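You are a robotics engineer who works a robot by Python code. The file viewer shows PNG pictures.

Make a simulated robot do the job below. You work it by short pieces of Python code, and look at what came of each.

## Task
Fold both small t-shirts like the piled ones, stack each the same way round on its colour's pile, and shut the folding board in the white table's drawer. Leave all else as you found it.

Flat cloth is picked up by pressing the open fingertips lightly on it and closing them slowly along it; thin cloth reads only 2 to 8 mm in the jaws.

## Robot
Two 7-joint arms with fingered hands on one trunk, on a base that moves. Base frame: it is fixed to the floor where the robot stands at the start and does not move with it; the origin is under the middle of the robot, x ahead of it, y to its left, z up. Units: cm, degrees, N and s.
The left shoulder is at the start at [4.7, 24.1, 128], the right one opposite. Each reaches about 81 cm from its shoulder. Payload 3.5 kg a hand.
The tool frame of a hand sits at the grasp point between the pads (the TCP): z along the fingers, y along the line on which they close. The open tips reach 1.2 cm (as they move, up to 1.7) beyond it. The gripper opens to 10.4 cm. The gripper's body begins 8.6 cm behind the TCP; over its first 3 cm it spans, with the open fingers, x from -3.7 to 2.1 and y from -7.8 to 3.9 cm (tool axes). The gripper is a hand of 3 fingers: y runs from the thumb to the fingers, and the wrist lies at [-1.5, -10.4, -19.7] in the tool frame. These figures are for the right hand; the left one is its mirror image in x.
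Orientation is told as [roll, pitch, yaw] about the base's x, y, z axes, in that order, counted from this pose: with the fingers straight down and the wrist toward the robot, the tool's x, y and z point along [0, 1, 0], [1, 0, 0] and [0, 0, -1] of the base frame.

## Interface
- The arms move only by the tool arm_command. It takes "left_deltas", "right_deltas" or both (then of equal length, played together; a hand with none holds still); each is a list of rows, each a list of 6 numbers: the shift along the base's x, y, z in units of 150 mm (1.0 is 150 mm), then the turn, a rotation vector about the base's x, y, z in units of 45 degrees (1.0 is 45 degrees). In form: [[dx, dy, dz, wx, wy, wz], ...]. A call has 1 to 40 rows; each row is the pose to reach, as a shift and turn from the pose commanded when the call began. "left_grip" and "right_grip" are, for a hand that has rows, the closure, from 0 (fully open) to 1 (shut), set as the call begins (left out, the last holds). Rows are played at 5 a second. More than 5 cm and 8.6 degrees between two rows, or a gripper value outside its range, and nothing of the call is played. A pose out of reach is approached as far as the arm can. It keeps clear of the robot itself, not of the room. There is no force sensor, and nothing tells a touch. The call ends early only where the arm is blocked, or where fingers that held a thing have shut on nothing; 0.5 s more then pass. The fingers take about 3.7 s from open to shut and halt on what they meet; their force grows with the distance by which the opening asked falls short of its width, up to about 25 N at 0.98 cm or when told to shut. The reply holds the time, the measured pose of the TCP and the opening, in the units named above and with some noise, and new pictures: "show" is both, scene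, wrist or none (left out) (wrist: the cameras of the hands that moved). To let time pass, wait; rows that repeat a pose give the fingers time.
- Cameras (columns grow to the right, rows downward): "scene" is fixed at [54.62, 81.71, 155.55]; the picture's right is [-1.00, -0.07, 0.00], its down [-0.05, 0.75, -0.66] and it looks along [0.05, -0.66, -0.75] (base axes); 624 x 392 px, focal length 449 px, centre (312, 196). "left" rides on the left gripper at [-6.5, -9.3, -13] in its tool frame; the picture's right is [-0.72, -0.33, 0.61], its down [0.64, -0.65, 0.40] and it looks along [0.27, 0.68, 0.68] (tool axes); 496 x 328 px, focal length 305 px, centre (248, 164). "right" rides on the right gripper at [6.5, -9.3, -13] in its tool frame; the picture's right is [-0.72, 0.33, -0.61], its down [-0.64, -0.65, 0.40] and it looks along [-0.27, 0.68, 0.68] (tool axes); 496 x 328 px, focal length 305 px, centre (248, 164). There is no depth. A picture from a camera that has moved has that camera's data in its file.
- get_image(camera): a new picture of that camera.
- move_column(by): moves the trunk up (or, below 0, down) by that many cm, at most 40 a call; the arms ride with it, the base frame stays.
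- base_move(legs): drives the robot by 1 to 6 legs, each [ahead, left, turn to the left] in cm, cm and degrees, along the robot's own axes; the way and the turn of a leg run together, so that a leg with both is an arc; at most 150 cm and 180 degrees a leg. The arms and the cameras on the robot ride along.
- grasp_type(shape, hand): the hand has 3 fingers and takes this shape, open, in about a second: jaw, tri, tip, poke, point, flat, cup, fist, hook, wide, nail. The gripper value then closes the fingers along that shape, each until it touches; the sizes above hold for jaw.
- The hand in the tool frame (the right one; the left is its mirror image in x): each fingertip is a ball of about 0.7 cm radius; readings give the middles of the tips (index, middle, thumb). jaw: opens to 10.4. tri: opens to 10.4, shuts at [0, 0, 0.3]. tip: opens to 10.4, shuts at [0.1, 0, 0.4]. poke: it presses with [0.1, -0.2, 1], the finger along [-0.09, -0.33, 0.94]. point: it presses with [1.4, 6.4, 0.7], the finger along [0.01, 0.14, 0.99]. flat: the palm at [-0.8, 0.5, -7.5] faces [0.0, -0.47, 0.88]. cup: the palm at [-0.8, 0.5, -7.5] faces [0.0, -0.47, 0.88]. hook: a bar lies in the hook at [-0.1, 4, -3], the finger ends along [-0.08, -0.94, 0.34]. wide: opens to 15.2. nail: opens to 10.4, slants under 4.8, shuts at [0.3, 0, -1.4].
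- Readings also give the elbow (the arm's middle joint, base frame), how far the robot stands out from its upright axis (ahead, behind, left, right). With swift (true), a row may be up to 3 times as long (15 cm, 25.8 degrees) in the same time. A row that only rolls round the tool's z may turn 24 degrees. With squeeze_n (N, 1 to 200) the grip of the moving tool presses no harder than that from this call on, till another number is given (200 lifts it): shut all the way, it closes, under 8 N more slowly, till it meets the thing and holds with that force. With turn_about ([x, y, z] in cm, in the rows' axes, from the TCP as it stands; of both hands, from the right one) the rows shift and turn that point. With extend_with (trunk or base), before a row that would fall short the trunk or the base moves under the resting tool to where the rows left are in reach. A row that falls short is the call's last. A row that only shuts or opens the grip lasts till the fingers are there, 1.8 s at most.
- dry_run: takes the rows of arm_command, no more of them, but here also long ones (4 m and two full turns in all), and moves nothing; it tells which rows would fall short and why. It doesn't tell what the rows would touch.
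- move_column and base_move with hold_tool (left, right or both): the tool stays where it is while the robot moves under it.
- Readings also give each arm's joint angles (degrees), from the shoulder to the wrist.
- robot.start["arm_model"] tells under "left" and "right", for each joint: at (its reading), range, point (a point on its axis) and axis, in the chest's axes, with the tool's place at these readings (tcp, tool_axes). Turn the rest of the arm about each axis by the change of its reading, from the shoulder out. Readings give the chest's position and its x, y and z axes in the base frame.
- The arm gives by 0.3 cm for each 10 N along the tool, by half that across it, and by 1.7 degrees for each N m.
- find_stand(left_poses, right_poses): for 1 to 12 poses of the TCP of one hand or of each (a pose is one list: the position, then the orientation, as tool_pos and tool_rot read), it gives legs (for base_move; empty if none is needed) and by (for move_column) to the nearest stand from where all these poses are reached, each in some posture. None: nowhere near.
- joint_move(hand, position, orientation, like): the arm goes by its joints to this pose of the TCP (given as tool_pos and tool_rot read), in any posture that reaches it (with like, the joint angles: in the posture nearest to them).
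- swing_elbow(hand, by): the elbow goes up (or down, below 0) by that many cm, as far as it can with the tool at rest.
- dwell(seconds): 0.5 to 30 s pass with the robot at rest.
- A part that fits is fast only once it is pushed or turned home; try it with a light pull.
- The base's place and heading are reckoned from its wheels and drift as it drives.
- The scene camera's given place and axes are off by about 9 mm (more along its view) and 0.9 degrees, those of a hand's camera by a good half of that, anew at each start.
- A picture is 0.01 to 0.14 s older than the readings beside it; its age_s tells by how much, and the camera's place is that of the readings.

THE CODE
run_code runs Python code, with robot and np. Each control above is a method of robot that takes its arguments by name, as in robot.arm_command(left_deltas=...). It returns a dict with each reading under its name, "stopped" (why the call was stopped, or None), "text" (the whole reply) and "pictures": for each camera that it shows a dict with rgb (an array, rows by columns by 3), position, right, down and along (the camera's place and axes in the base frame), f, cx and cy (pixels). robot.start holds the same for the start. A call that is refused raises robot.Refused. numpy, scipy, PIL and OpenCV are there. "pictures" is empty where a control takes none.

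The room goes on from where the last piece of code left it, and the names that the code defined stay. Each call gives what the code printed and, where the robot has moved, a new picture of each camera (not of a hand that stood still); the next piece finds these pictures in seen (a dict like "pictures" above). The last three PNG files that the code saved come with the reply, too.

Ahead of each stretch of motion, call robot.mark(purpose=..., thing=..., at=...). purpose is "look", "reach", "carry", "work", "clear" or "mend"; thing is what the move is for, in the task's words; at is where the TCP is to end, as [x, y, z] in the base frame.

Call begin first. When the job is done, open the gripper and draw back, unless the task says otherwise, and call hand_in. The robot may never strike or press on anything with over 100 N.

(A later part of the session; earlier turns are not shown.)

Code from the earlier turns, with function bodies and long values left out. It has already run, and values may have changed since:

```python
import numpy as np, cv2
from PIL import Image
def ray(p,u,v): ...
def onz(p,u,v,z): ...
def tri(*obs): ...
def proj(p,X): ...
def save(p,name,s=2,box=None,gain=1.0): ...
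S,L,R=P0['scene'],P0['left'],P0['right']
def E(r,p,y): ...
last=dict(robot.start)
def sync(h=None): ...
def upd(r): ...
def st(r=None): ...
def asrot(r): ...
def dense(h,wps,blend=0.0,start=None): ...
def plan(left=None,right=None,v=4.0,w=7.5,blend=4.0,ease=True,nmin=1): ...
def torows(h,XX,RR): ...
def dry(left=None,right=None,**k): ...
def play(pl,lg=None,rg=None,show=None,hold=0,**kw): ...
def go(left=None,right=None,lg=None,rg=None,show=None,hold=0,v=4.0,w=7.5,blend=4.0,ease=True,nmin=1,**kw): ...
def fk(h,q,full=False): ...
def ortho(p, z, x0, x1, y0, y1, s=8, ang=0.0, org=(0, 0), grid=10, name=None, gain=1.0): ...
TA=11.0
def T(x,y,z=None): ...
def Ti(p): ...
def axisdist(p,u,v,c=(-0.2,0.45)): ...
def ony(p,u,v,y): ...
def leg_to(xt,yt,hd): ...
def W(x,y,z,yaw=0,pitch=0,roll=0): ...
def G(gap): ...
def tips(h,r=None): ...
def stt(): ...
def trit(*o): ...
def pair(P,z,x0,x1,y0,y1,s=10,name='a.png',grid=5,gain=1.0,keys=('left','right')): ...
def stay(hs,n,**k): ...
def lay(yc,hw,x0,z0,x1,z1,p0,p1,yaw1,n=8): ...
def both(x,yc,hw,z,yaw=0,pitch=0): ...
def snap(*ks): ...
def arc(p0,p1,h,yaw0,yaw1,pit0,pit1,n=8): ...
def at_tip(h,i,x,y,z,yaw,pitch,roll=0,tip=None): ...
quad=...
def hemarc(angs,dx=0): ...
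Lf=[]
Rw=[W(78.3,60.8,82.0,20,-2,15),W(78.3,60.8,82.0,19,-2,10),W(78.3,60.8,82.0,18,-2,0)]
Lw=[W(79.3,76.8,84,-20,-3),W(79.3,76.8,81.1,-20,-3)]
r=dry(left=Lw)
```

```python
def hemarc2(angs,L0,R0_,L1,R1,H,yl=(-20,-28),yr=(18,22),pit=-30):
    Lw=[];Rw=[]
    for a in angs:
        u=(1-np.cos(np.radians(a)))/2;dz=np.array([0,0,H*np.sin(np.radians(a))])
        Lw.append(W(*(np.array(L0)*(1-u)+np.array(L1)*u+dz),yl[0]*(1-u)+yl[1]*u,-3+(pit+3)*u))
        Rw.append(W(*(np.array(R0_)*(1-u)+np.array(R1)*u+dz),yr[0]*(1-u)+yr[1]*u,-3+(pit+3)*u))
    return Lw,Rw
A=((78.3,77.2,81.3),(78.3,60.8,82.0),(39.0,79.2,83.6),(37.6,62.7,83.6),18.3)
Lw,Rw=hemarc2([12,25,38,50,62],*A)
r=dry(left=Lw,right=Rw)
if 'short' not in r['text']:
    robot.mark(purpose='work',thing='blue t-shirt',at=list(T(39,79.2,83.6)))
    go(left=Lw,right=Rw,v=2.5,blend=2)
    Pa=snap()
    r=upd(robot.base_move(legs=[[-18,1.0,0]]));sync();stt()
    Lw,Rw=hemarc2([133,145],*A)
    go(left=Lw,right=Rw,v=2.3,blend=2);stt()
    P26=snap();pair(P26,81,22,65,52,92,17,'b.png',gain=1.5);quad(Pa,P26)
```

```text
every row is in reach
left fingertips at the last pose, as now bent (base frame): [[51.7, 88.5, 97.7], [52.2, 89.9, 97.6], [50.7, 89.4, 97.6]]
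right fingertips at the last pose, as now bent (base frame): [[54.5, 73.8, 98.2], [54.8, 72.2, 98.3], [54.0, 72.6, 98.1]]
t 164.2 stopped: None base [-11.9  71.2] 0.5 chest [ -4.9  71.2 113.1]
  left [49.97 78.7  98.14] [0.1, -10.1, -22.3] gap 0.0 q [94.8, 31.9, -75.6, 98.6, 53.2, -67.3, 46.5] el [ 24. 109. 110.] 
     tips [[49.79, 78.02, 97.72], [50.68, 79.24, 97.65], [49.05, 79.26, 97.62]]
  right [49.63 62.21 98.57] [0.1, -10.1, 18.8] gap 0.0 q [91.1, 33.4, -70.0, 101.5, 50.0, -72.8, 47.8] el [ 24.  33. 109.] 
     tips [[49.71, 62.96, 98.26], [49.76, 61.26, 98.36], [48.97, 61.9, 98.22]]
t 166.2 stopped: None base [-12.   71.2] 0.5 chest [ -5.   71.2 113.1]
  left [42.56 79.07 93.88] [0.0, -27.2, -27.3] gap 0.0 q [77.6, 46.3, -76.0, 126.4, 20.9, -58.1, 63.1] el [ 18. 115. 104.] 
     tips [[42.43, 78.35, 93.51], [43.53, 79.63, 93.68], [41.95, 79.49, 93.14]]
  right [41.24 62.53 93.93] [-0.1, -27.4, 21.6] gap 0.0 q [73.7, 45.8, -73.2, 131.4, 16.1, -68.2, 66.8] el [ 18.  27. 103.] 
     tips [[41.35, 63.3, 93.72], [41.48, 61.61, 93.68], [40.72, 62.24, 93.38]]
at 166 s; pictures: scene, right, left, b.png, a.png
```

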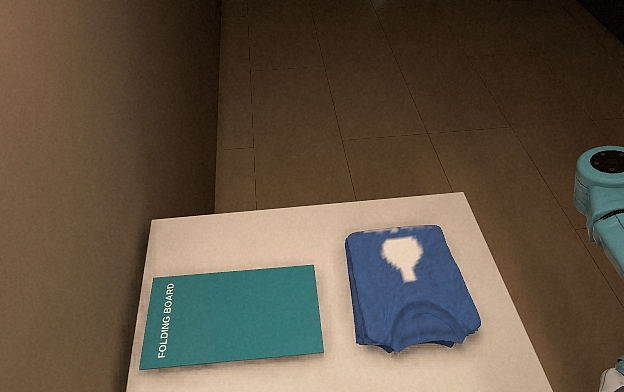

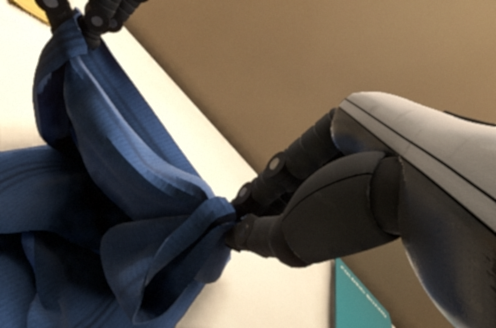

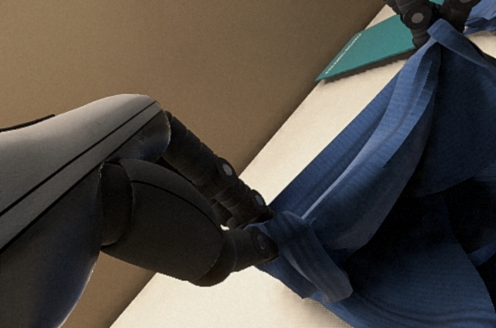

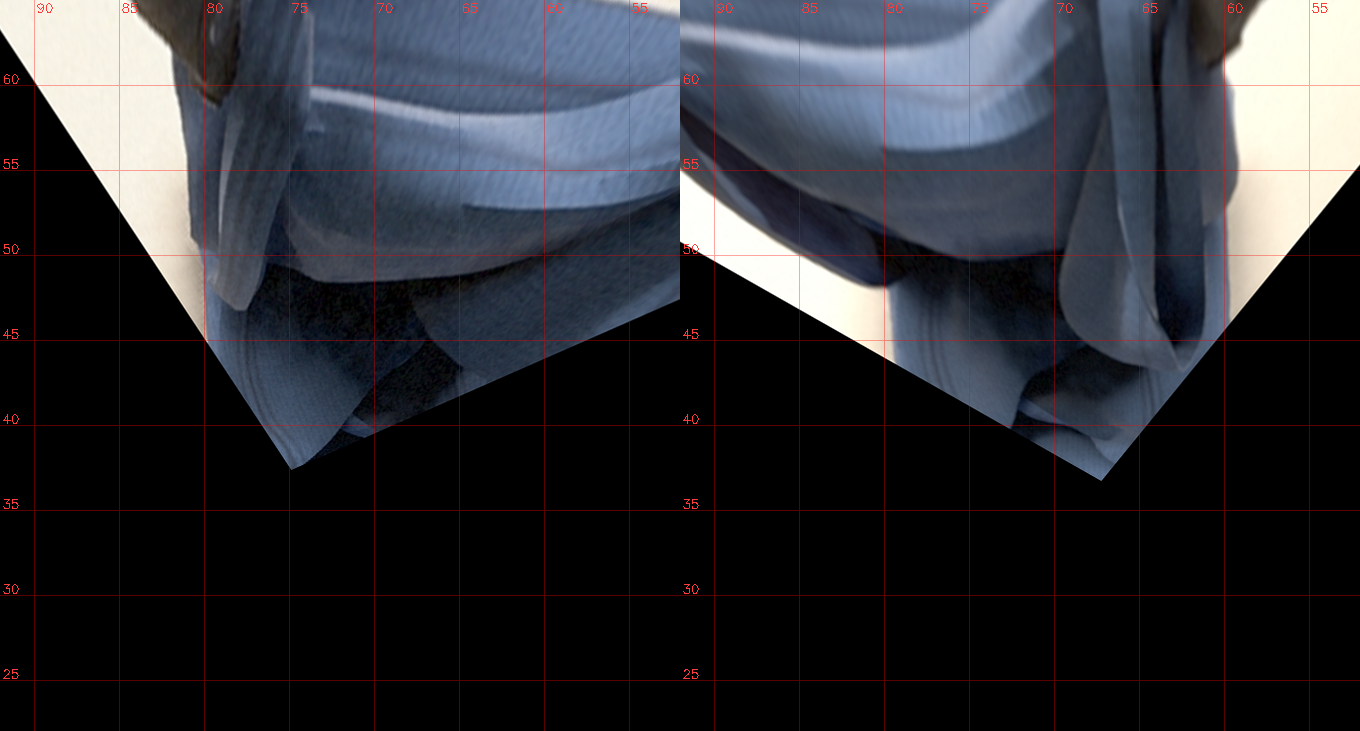

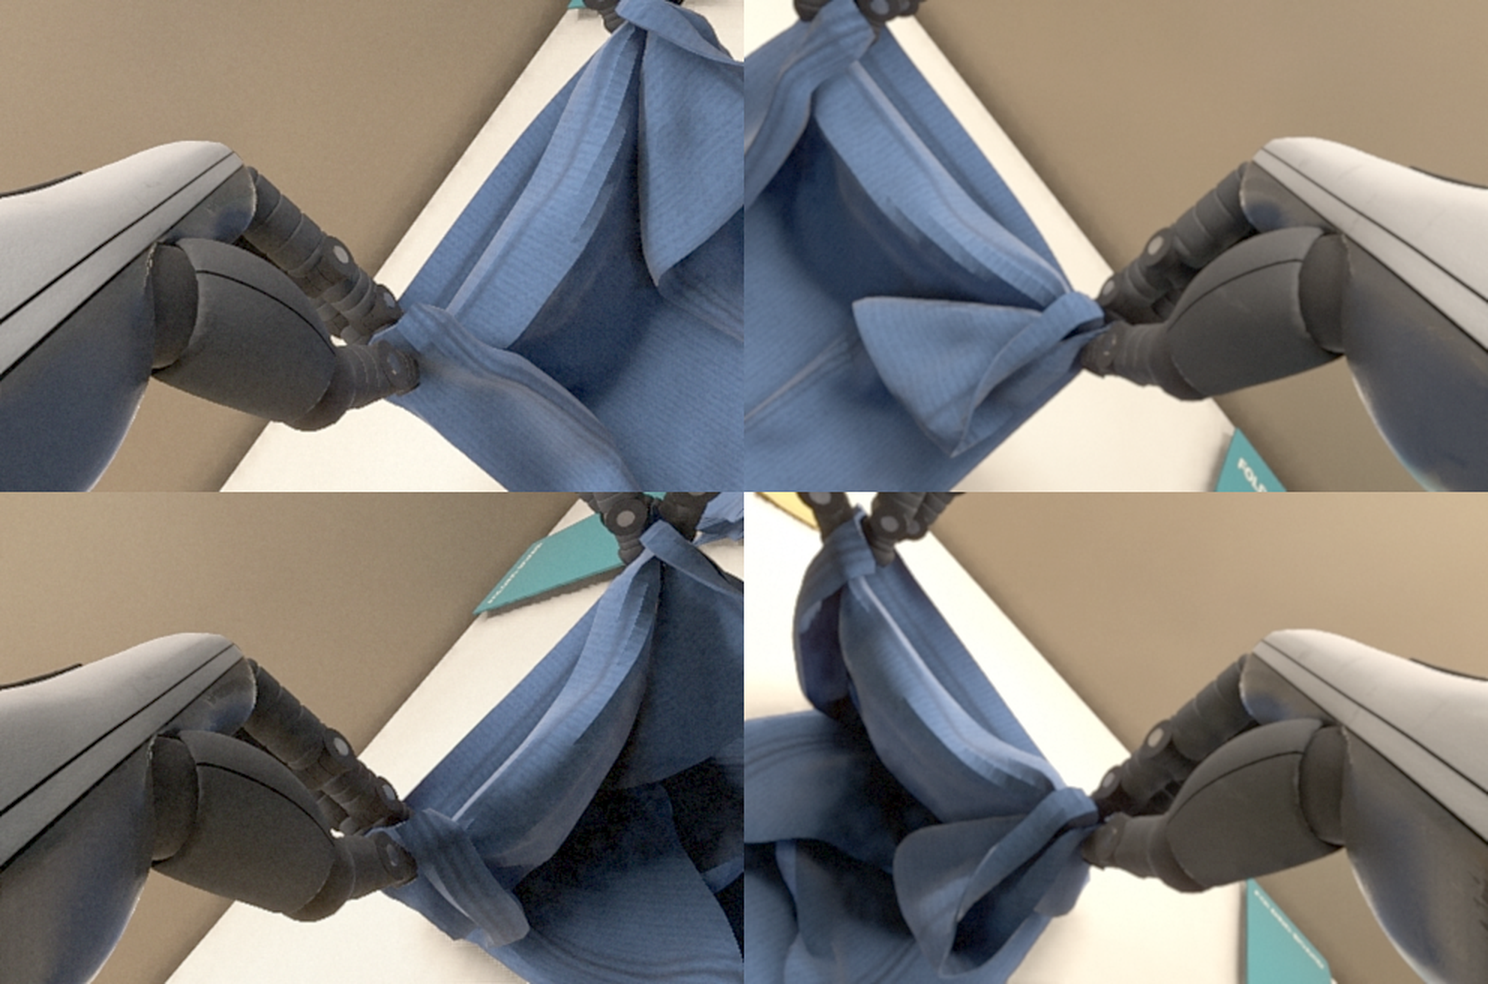

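```python
Lw=[W(39.8,78.8,88.5,-26,-40),W(38.6,78.7,83.6,-24,-50)];Rw=[W(38.7,61.6,88.5,21,-40),W(37.6,61.2,83.6,20,-50)]
Lc=[W(34.5,79.5,83.9,-24,-50),W(32.5,80,88,-24,-38),W(38,80,96,-25,5)];Rc=[W(33.5,60.5,83.9,20,-50),W(31.5,60,88,20,-38),W(38,60.5,96,22,5)]
r=dry(left=Lw+Lc,right=Rw+Rc)
if 'short' not in r['text']:
    go(left=Lw,right=Rw,v=2,blend=2);stt()
    Pa=snap();quad(Pa)
```

```text
right hand would fall short: row 7, 8, 9, 10, 11, 12 (row 7: joint 4 at its end (1 is at the shoulder); short by 0.8 cm and 2.0 degrees; another posture of the arm reaches the last pose; with extend_with the robot looks for a place from which the rows are in reach)
left fingertips at the last pose, as now bent (base frame): [[22.0, 85.1, 95.5], [22.6, 86.5, 95.4], [21.1, 86.1, 95.7]]
right fingertips at the last pose, as now bent (base frame): [[25.6, 67.4, 95.6], [26.1, 65.8, 95.8], [25.2, 66.2, 95.8]]
at 167 s; pictures: scene
```

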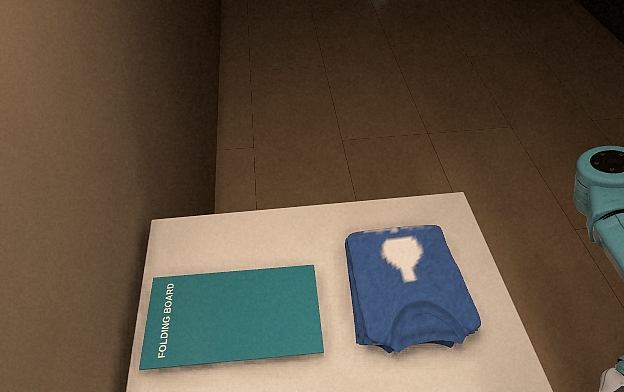

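```python
Lc=[W(34.8,79.5,83.9,-24,-50),W(35,80,88,-24,-28),W(42,80,96,-25,8)];Rc=[W(33.8,60.5,83.9,20,-50),W(34.5,60,88,20,-28),W(42,60.5,96,22,8)]
r=dry(left=Lw+Lc,right=Rw+Rc)
if 'short' not in r['text']:
    go(left=Lw,right=Rw,v=2,blend=2);stt()
    Pa=snap();quad(Pa)
```

```text
every row is in reach
left fingertips at the last pose, as now bent (base frame): [[25.9, 85.8, 95.5], [26.5, 87.3, 95.4], [25.0, 86.9, 95.8]]
right fingertips at the last pose, as now bent (base frame): [[29.5, 68.2, 95.6], [30.0, 66.6, 95.8], [29.1, 67.0, 95.8]]
t 169.2 stopped: None base [-12.   71.2] 0.5 chest [ -4.9  71.2 113. ]
  left [38.65 78.69 83.57] [0.1, -49.7, -24.0] gap 0.0 q [41.1, 44.9, -74.9, 121.0, -49.7, -48.0, 93.0] el [  9. 115.  93.] 
     tips [[38.64, 77.91, 83.49], [39.62, 79.29, 83.62], [38.33, 78.93, 82.61]]
  right [37.57 61.16 83.57] [-0.2, -49.8, 20.3] gap 0.0 q [40.9, 48.8, -77.8, 124.4, -52.2, -54.4, 95.9] el [ 9. 26. 94.] 
     tips [[37.75, 61.95, 83.53], [37.88, 60.28, 83.29], [37.28, 60.97, 82.83]]
at 169 s; pictures: scene, right, left, a.png
```

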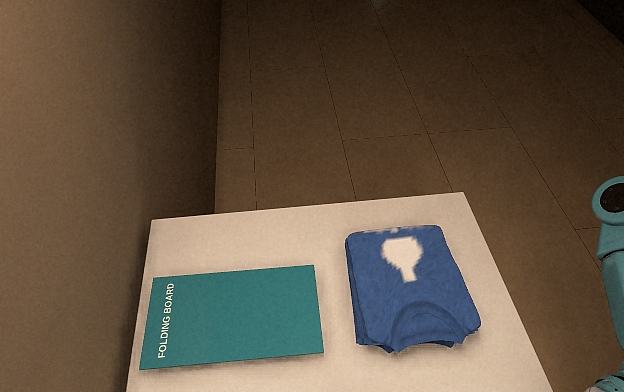

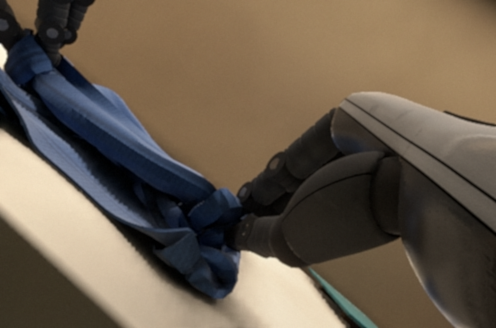

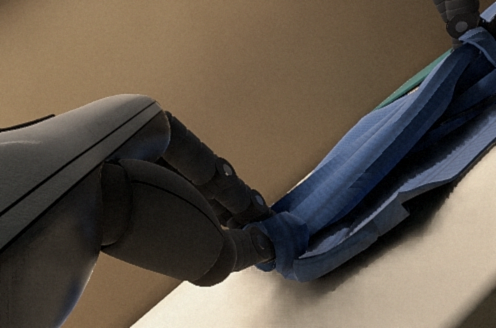

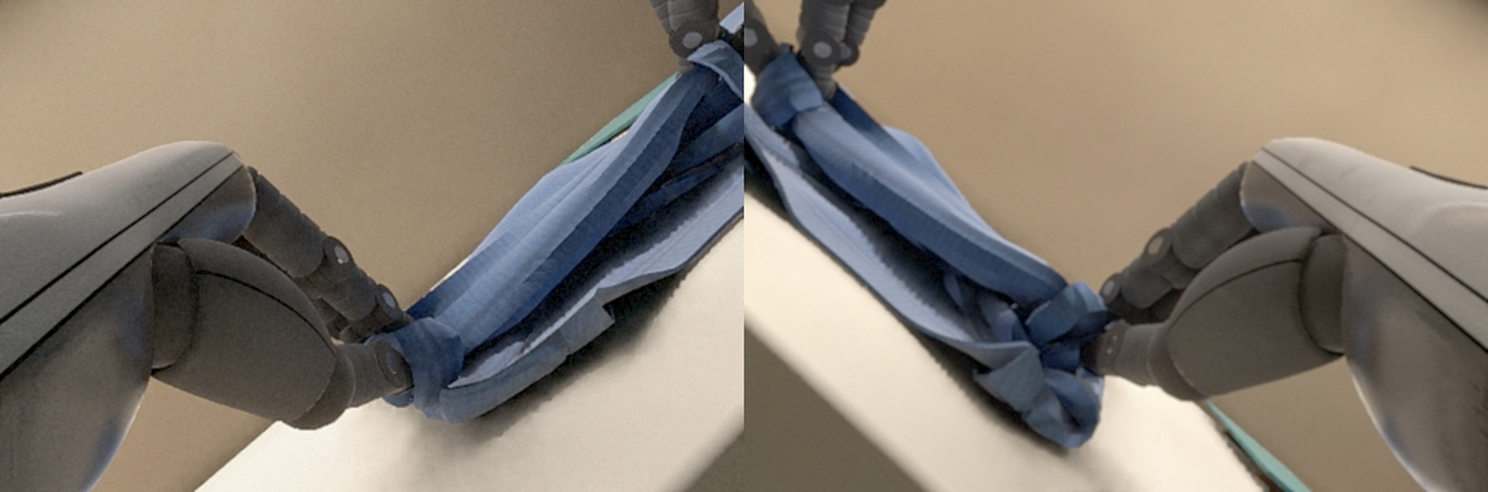

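```python
robot.mark(purpose='clear',thing='blue t-shirt',at=list(Lc[-1][0]))
stay(['left','right'],1,lg=G(2.4),rg=G(2.4))
go(left=Lc,right=Rc,v=[1.5,3,4,4],w=8,blend=2);stt()
P27=snap();pair(P27,82,25,65,53,87,21,'a.png',gain=1.5)
```

```text
t 173.3 stopped: None base [-12.   71.2] 0.5 chest [ -4.9  71.2 113. ]
  left [42.01 79.98 96.  ] [0.0, 8.1, -24.9] gap 2.4 q [90.2, 30.6, -67.4, 103.3, 64.3, -87.2, 42.0] el [ 24. 108. 108.] 
     tips [[43.47, 78.7, 95.35], [44.19, 80.13, 95.34], [40.15, 80.83, 95.95]]
  right [41.96 60.51 95.98] [0.2, 7.9, 22.0] gap 2.36 q [89.4, 34.1, -66.5, 105.7, 64.0, -87.8, 44.0] el [ 23.  33. 108.] 
     tips [[43.45, 61.76, 95.34], [44.05, 60.17, 95.29], [40.1, 59.66, 95.96]]
at 173 s; pictures: scene, right, left, a.png
```

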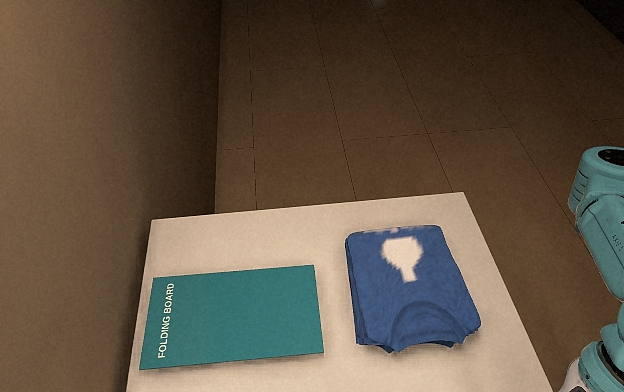

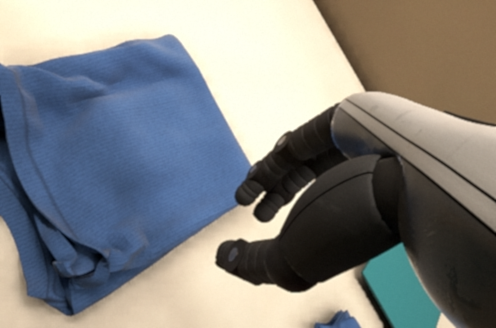

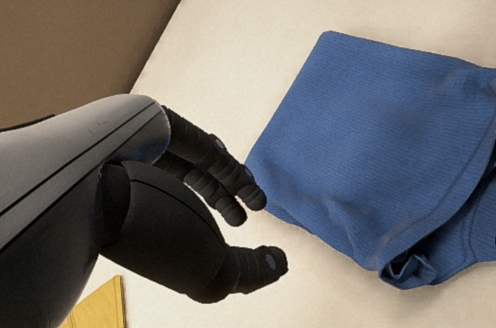

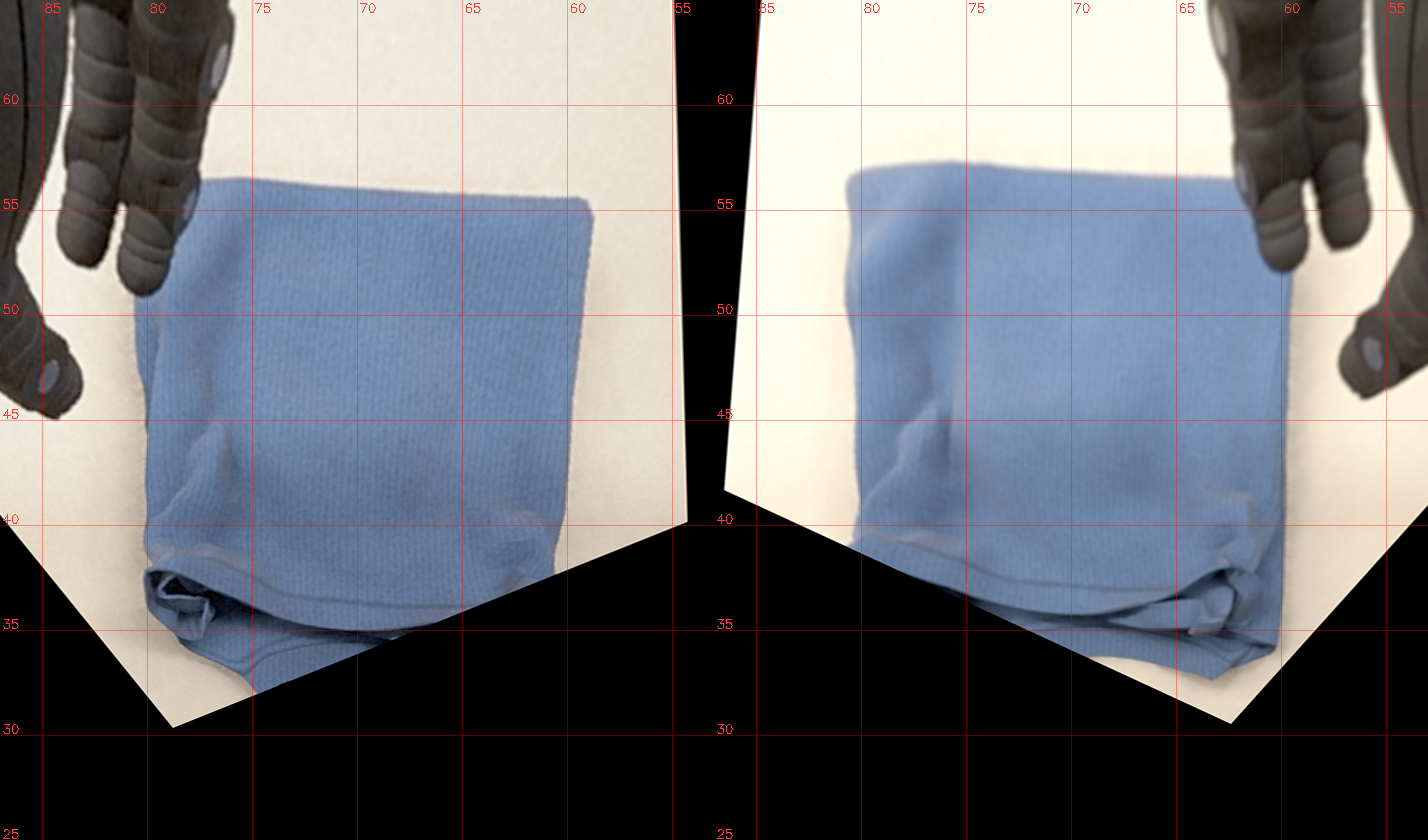

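```python
print('wall',[Ti(onz(S,u,v,0)).round(1) for u,v in ((216,200),(220,20))])
Lw=[W(54,77.5,88,-20,4),W(55.6,76.8,84.5,-20,3),W(55.6,76.8,81.05,-20,3)];Rw=[W(53.3,62.3,88,20,4),W(54.9,63,84.5,20,3),W(54.9,63,81.05,20,3)]
r=dry(left=Lw,right=Rw)
if 'short' not in r['text']:
    robot.mark(purpose='reach',thing='blue t-shirt',at=list(Lw[-1][0]))
    go(left=Lw,right=Rw,v=[4,4,3,1.3],blend=2.5,lg=G(3.8),rg=G(3.8));stt()
    Pa=snap()
    go(left=[W(54.2,77.3,81.05,-20,3)],right=[W(53.5,62.5,81.05,20,3)],lg=1,rg=1,nmin=6,ease=False,hold=4);stt()
    Pb=snap();quad(Pa,Pb)
```

```text
wall [array([ 96.6, -68.3,   0. ]), array([  97. , -236.1,   -0. ])]
every row is in reach
left fingertips at the last pose, as now bent (base frame): [[41.7, 85.1, 80.5], [42.1, 86.7, 80.5], [38.0, 86.3, 80.8]]
right fingertips at the last pose, as now bent (base frame): [[43.2, 73.8, 80.5], [44.1, 72.4, 80.5], [40.2, 71.3, 80.9]]
t 175.6 stopped: None base [-12.   71.2] 0.5 chest [ -5.1  71.2 113.1]
  left [55.62 76.7  81.58] [0.2, 3.3, -20.3] gap 3.68 q [81.3, 11.2, -73.6, 57.5, 52.2, -58.9, 27.3] el [ 25.  99. 103.] 
     tips [[57.89, 75.24, 81.04], [58.37, 76.86, 81.07], [53.11, 77.76, 81.47]]
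  right [54.93 63.1  81.61] [0.0, 3.1, 20.0] gap 3.72 q [79.3, 17.1, -71.5, 64.6, 51.1, -60.4, 27.9] el [ 25.  41. 102.] 
     tips [[57.12, 64.51, 81.08], [57.71, 62.94, 81.01], [52.39, 62.05, 81.48]]
t 178.1 stopped: None base [-12.   71.2] 0.5 chest [ -5.1  71.2 113. ]
  left [54.31 77.08 81.62] [0.0, 2.9, -19.9] gap 0.08 q [80.2, 14.5, -73.7, 64.6, 50.1, -60.5, 31.3] el [ 25. 100. 103.] 
     tips [[54.49, 76.29, 81.25], [55.0, 77.63, 81.08], [53.08, 77.6, 81.36]]
  right [53.56 62.73 81.68] [0.2, 2.8, 20.0] gap 0.0 q [78.2, 20.1, -71.4, 70.9, 49.7, -61.8, 31.0] el [ 24.  39. 102.] 
     tips [[53.75, 63.48, 81.28], [54.25, 61.91, 81.13], [52.26, 62.25, 81.37]]
at 178 s; pictures: scene, right, left, a.png
```

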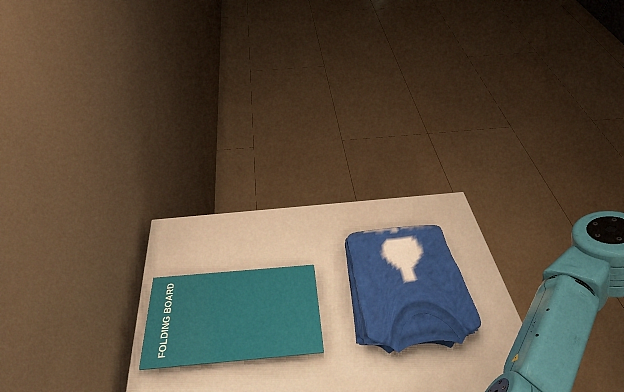

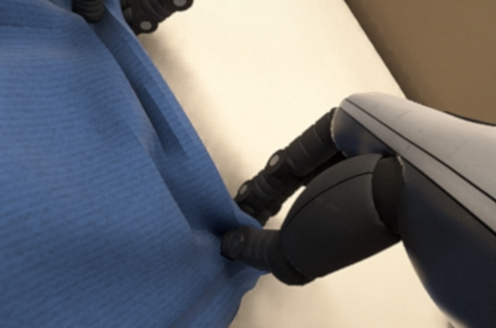

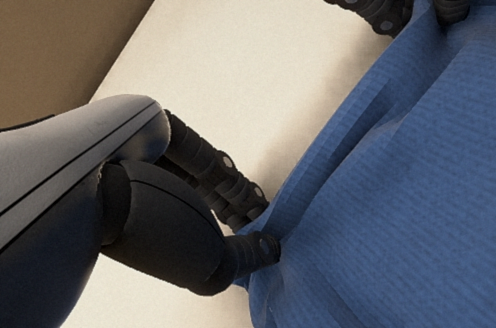

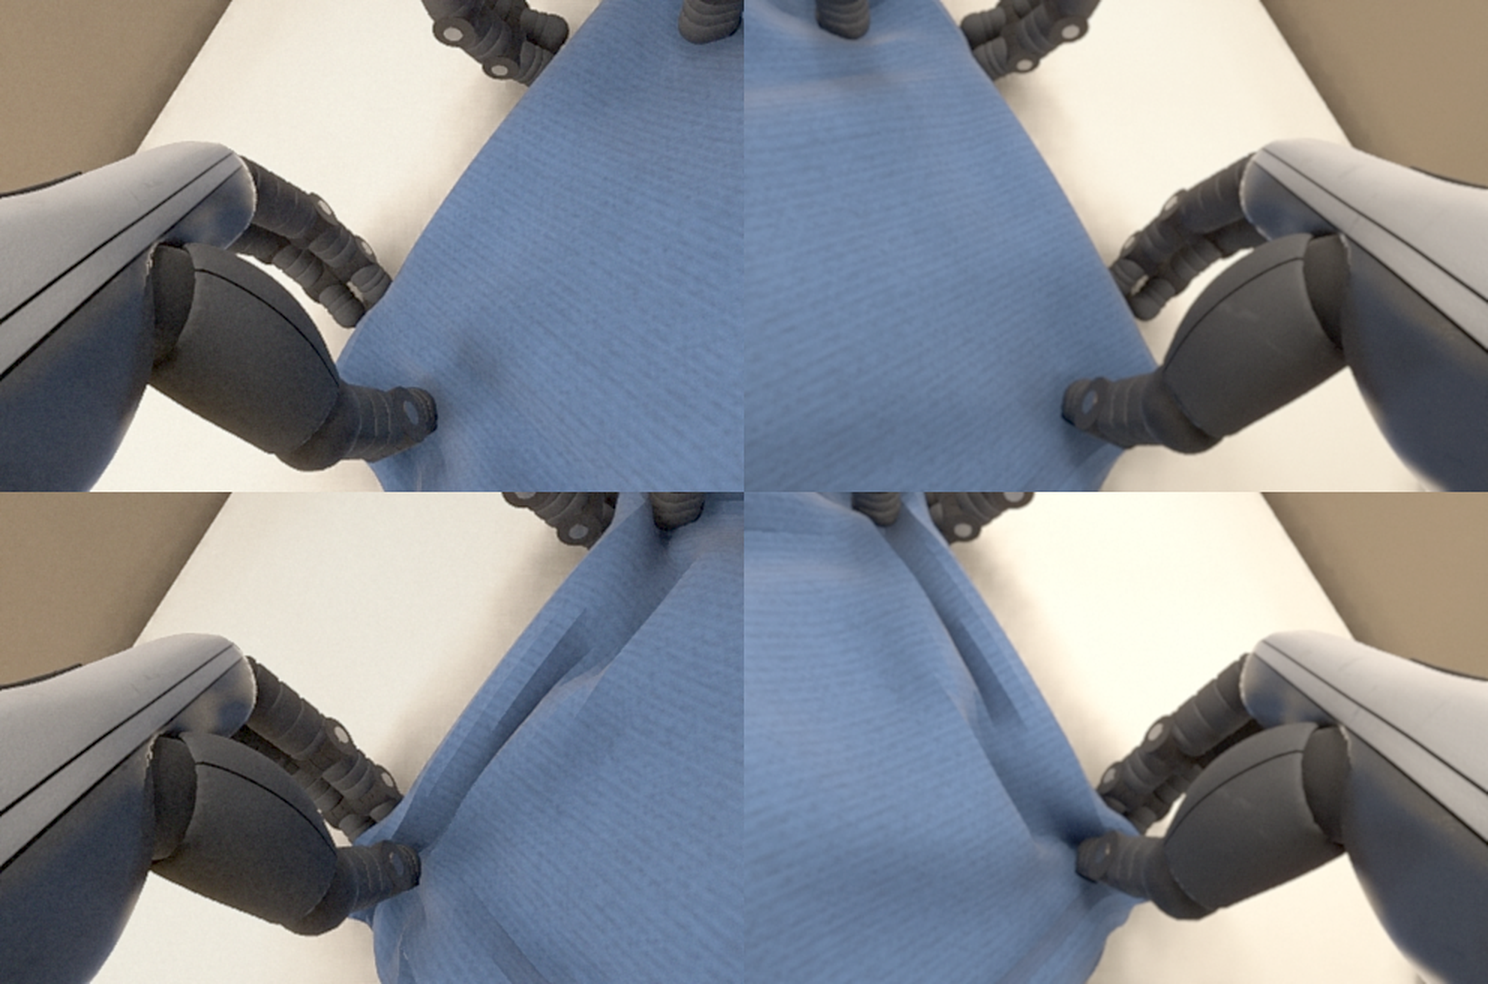

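```python
pts=[(53.5,87),(50.5,94.5),(45,101.5),(40,106.5),(39,112)]
Lw=[W(x+0.35,77.4,z,-20,0) for x,z in pts];Rw=[W(x-0.35,62.4,z,20,0) for x,z in pts]
r=dry(left=Lw,right=Rw)
if 'short' not in r['text']:
    robot.mark(purpose='carry',thing='blue t-shirt',at=list(T(38,18,86)))
    go(left=Lw[:2],right=Rw[:2],v=2.2,blend=3);Pa=snap();quad(Pa);stt()
```

```text
every row is in reach
left fingertips at the last pose, as now bent (base frame): [[24.2, 82.8, 111.5], [24.4, 84.0, 111.5], [22.6, 83.6, 111.7]]
right fingertips at the last pose, as now bent (base frame): [[25.9, 69.4, 111.6], [26.7, 68.4, 111.6], [24.8, 67.9, 111.7]]
t 180.9 stopped: None base [-12.   71.2] 0.5 chest [ -4.9  71.2 113. ]
  left [50.84 77.21 94.41] [0.0, 0.1, -20.2] gap 0.0 q [89.4, 21.9, -69.3, 85.4, 54.2, -75.9, 39.2] el [ 25. 104. 108.] 
     tips [[51.02, 76.51, 93.88], [51.41, 77.62, 93.94], [49.63, 77.73, 94.08]]
  right [50.16 62.61 94.39] [0.1, 0.0, 20.1] gap 0.0 q [88.2, 27.3, -68.2, 90.3, 55.0, -76.2, 39.0] el [ 25.  36. 107.] 
     tips [[50.24, 63.41, 93.95], [50.71, 62.24, 93.96], [48.87, 62.13, 94.01]]
at 181 s; pictures: scene, right, left, a.png
```

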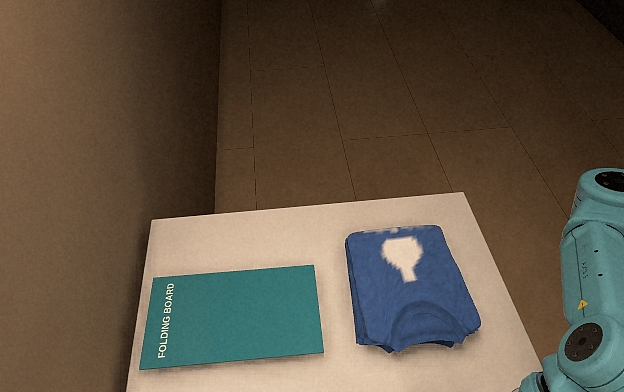

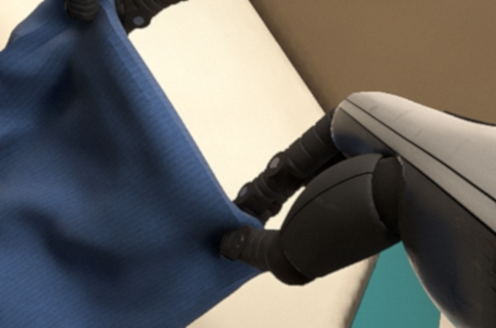

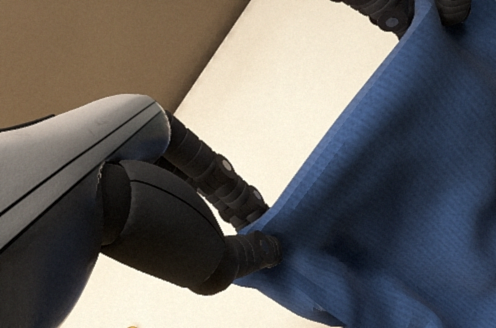

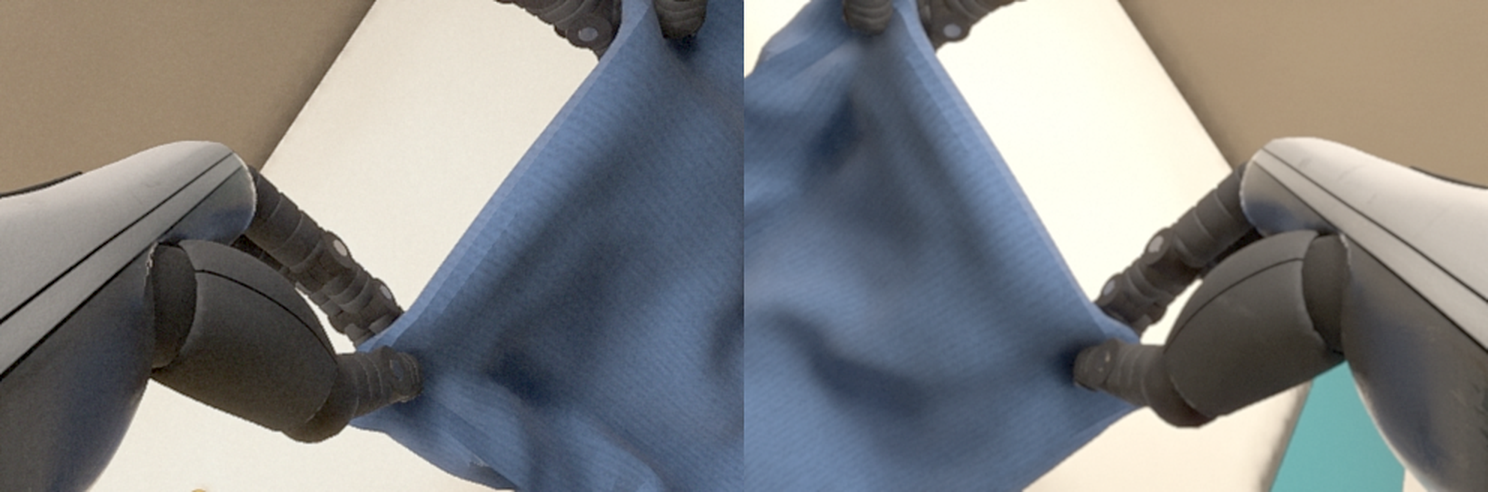

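```python
go(left=Lw[2:],right=Rw[2:],v=2.2,blend=3);Pa=snap();quad(Pa);stt()
def sim_legs(legs,p=None):
    x,y,h=p or (*Ti(last['robot x, y, heading'][:2]),last['robot x, y, heading'][2]-TA);out=[]
    for a,l,t in legs:
        for i in range(20):
            hm=np.radians(h+t/40);x+=(a*np.cos(hm)-l*np.sin(hm))/20;y+=(a*np.sin(hm)+l*np.cos(hm))/20;h+=t/20;out.append((x,y,h))
    return np.array(out)
def legs_to(*ps):
    x,y,h=(*Ti(last['robot x, y, heading'][:2]),last['robot x, y, heading'][2]-TA);L_=[]
    for X,Y,H in ps:
        D=np.array([X-x,Y-y]);th=H-h;a=np.radians(h+th/2);k=np.sinc(np.radians(th/2)/np.pi)
        L_.append([float((np.cos(a)*D[0]+np.sin(a)*D[1])/k),float((-np.sin(a)*D[0]+np.cos(a)*D[1])/k),float(th)]);x,y,h=X,Y,H
    return L_
for ps in ([(34.5,-34.5,70)],[(-12,5,25),(34.5,-34.5,70)]):
    lg_=legs_to(*ps);tr=sim_legs(lg_)
    d=np.hypot(np.maximum(28-tr[:,0],0),np.maximum(7.5-tr[:,1],0));print(np.round(lg_,1).tolist(),d.min().round(1),tr[:,0].min().round(1),tr[-1].round(1))
```

```text
t 187.3 stopped: None base [-12.   71.2] 0.5 chest [ -4.9  71.2 113. ]
  left [ 39.39  77.19 111.87] [-0.1, 0.1, -20.1] gap 0.0 q [106.4, 23.8, -58.4, 103.6, 70.6, -101.2, 52.1] el [ 25. 105. 117.] 
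     tips [[39.52, 76.44, 111.46], [39.97, 77.61, 111.4], [38.19, 77.71, 111.54]]
  right [ 38.68  62.58 111.86] [0.2, 0.1, 20.0] gap 0.0 q [106.0, 29.3, -57.3, 107.7, 72.9, -101.3, 51.8] el [ 24.  35. 116.] 
     tips [[38.76, 63.38, 111.42], [39.23, 62.21, 111.43], [37.4, 62.1, 111.48]]
[[-24.5, -120.4, 69.5]] 27.2 -13.8 [ 34.5 -34.5  70. ]
[[-14.8, -65.1, 24.5], [2.4, -62.6, 45.0]] 33.8 -15.5 [ 34.5 -34.5  70. ]
at 188 s; pictures: scene, right, left, a.png
```

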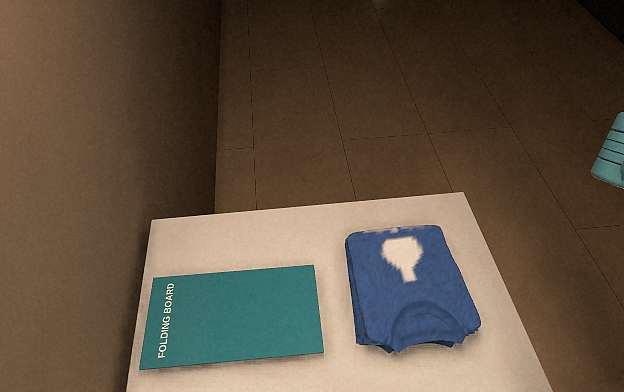

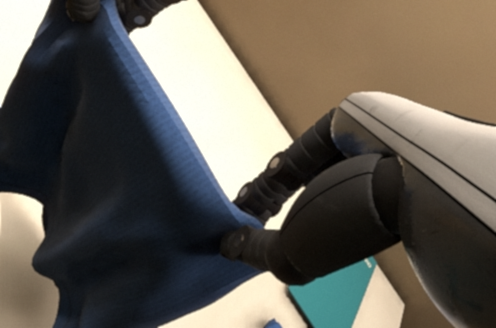

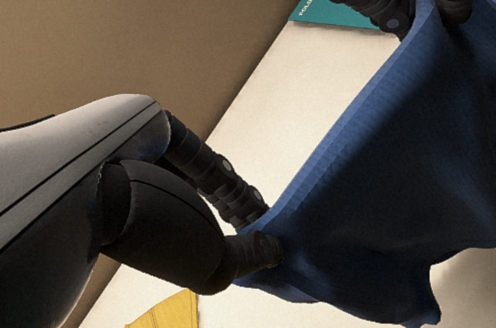

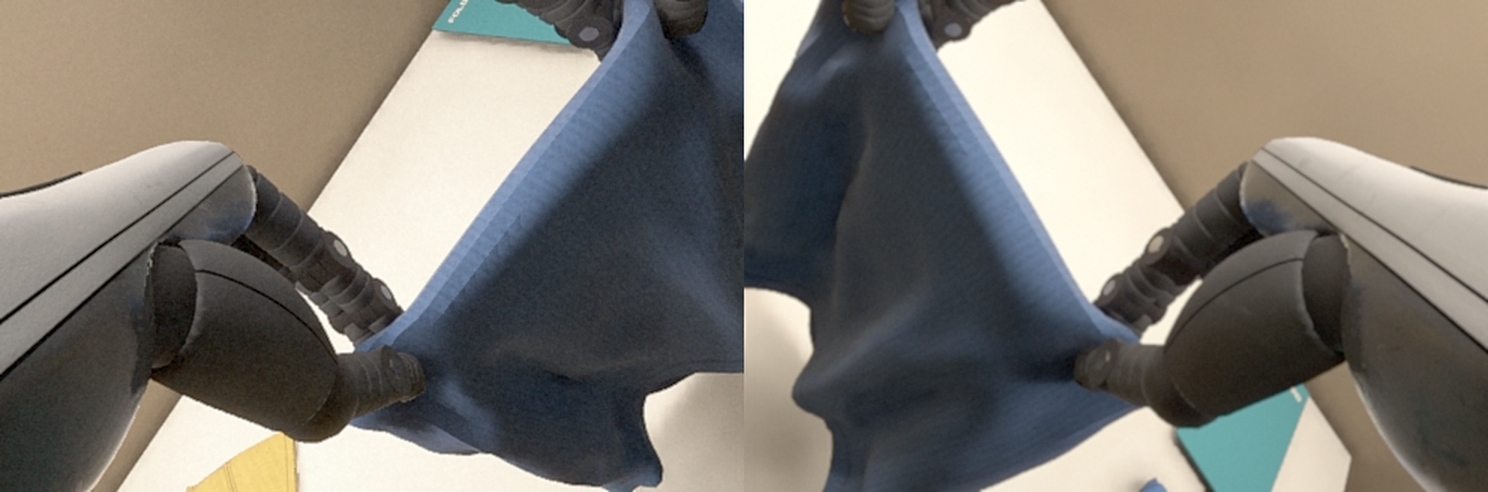

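```python
lg_=legs_to((-12,5,25),(34.5,-34.5,70))
r=upd(robot.base_move(legs=lg_));sync();stt();print(r['stands out'])
P28=snap('left','right','scene');save(P28['scene'],'a.png',4,(290,40,540,380),gain=1.4)
```

```text
t 195.4 stopped: None base [ 35.3 -34.4] 71.0 chest [ 37.8 -28.  113. ]
  left [ 46.75  15.8  111.92] [0.0, 0.1, 50.6] gap 0.0 q [106.5, 23.7, -58.4, 103.4, 70.6, -101.2, 52.0] el [ 16.  12. 117.] 
     tips [[47.36, 15.62, 111.54], [46.47, 16.57, 111.43], [45.6, 14.84, 111.58]]
  right [ 60.26  10.27 111.91] [0.2, 0.1, 90.8] gap 0.0 q [106.1, 29.2, -57.3, 107.7, 73.0, -101.4, 51.9] el [ 82. -12. 116.] 
     tips [[59.53, 10.61, 111.47], [60.93, 10.43, 111.54], [60.12, 8.91, 111.63]]
[56.0, 24.0, 41.0, 44.0]
at 196 s; pictures: scene, right, left, a.png
```

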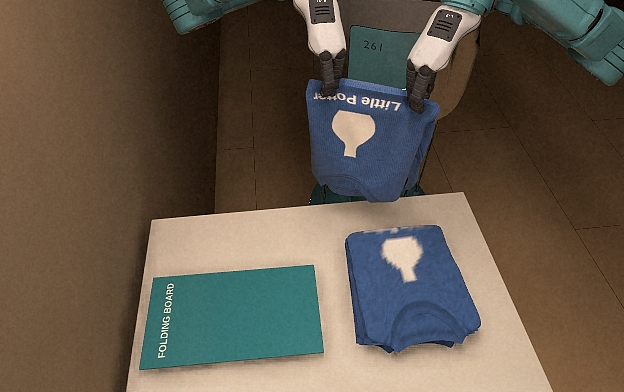

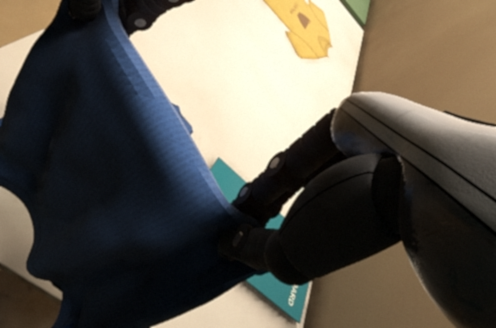

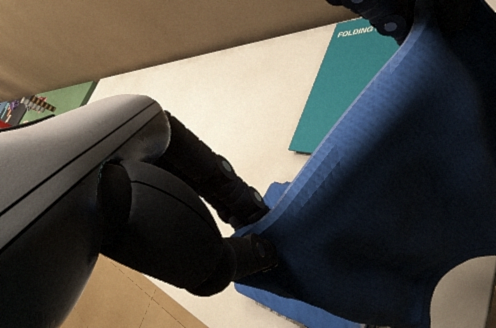

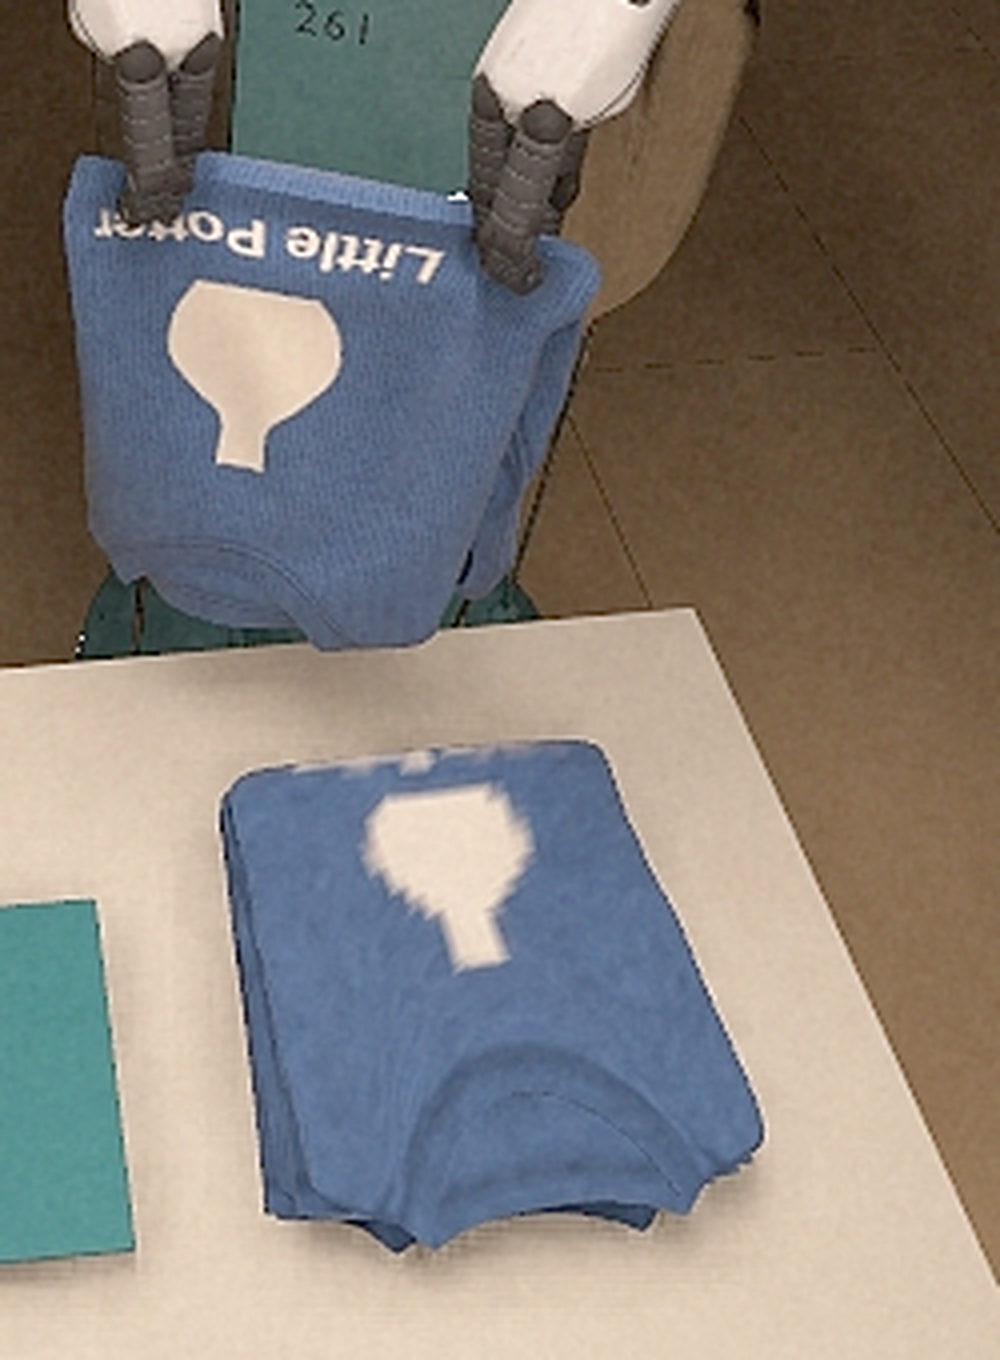

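```python
Sc=P28['scene']
im=Image.fromarray(Sc['rgb']).crop((290,50,450,130)).resize((1280,640),Image.LANCZOS);arr=np.array(im)
for h in ('left','right'):
    for t in tips(h):
        u,v=proj(Sc,T(*t));cv2.circle(arr,(int((u-290)*8),int((v-50)*8)),5,(255,0,0),-1);print(h,round(u,1),round(v,1))
Image.fromarray(arr).save('a.png')
# pile: scene against start-left
for n,(u1,v1,u2,v2) in dict(tipA=(416.5,280,239.5,213.5),tipB=(404,282.5,228,201),botA=(413,236.5,311,146),botB=(385,239,284,128.5)).items():
    print(n,trit((S,u1,v1),(L,u2,v2)))
# table and board as the hand cameras see them now
ortho(P28['left'],80,20,100,0,80,9,ang=TA,grid=5,name='b.png');
print('board corner now',Ti(onz(P28['left'],288.5,150,81.6)).round(1),Ti(onz(P28['right'],217,157.5,81.6)).round(1),' scene',Ti(onz(S,323.5,352.5,81.6)).round(1))
```

```text
left 408.7 110.1
left 415.8 114.0
left 418.3 105.9
right 327.2 96.9
right 318.5 96.5
right 322.2 90.1
tipA (array([45.1 , 30.1 , 83.84]), [0.1, 0.1])
tipB (array([47.49, 30.36, 83.84]), [0.12, 0.12])
botA (array([43.37, 20.73, 84.37]), [0.04, 0.04])
botB (array([48.62, 20.62, 83.64]), [0.38, 0.38])
board corner now [64.  39.9 81.6] [64.1 40.4 81.6]  scene [63.7 40.4 81.6]
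at 196 s; pictures: a.png, b.png
```

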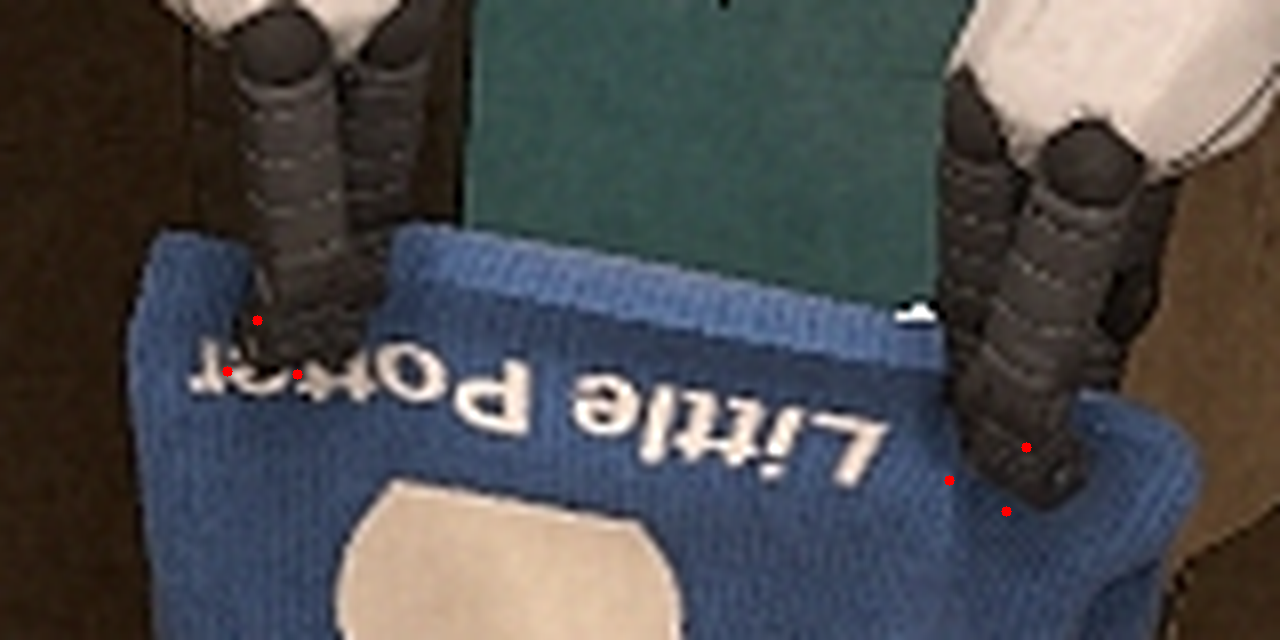

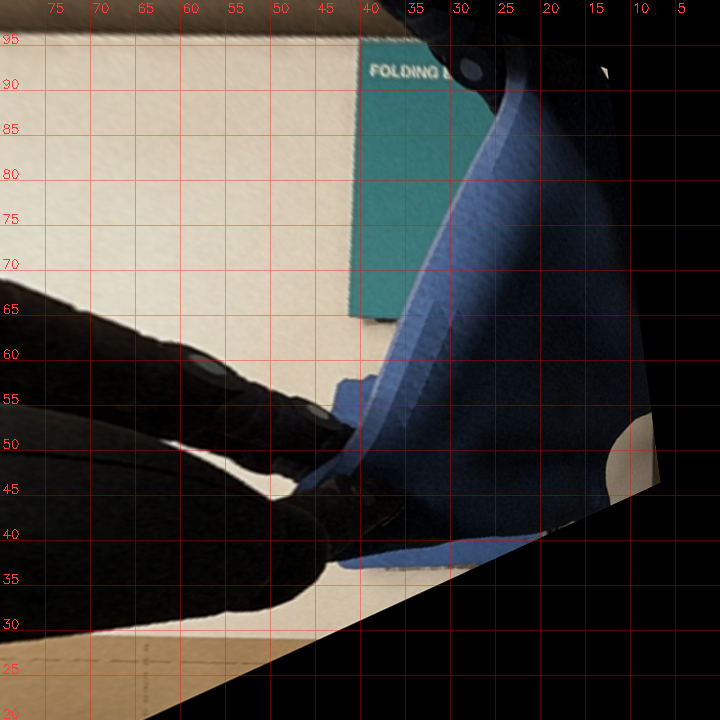

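```python
ortho(S,83.3,28,64,10,50,22,ang=TA,grid=5,name='a.png',gain=1.3);
def lay2(xc,y,z,pitch,ang=0,hw=7.35,spl=20):
    # hands across the pile; packet trails toward +y'
    d=np.array([np.cos(np.radians(ang)),np.sin(np.radians(ang))])*hw
    return W(xc-d[0],y-d[1],z,90+ang-spl,pitch),W(xc+d[0],y+d[1],z,90+ang+spl,pitch)
pts=[(30,112,-10),(43,110.5,-15),(41.5,106,-18),(36,102,-24),(29,96,-32),(24,90.5,-42),(21.5,86.6,-50)]
Lw,Rw=zip(*[lay2(46.3,*p) for p in pts]);r=dry(left=list(Lw),right=list(Rw))
```

```text
right hand would fall short: row 8, 9, 10, 11 (row 8: the arm is stretched; short by 1.0 cm and 0.0 degrees; another posture of the arm reaches the last pose; with extend_with the robot looks for a place from which the rows are in reach)
left fingertips at the last pose, as now bent (base frame): [[34.7, 28.8, 86.5], [33.3, 29.4, 86.6], [33.6, 27.8, 85.3]]
right fingertips at the last pose, as now bent (base frame): [[47.6, 31.4, 86.6], [48.8, 32.1, 86.6], [48.8, 30.7, 85.4]]
at 197 s; pictures: scene, a.png
```

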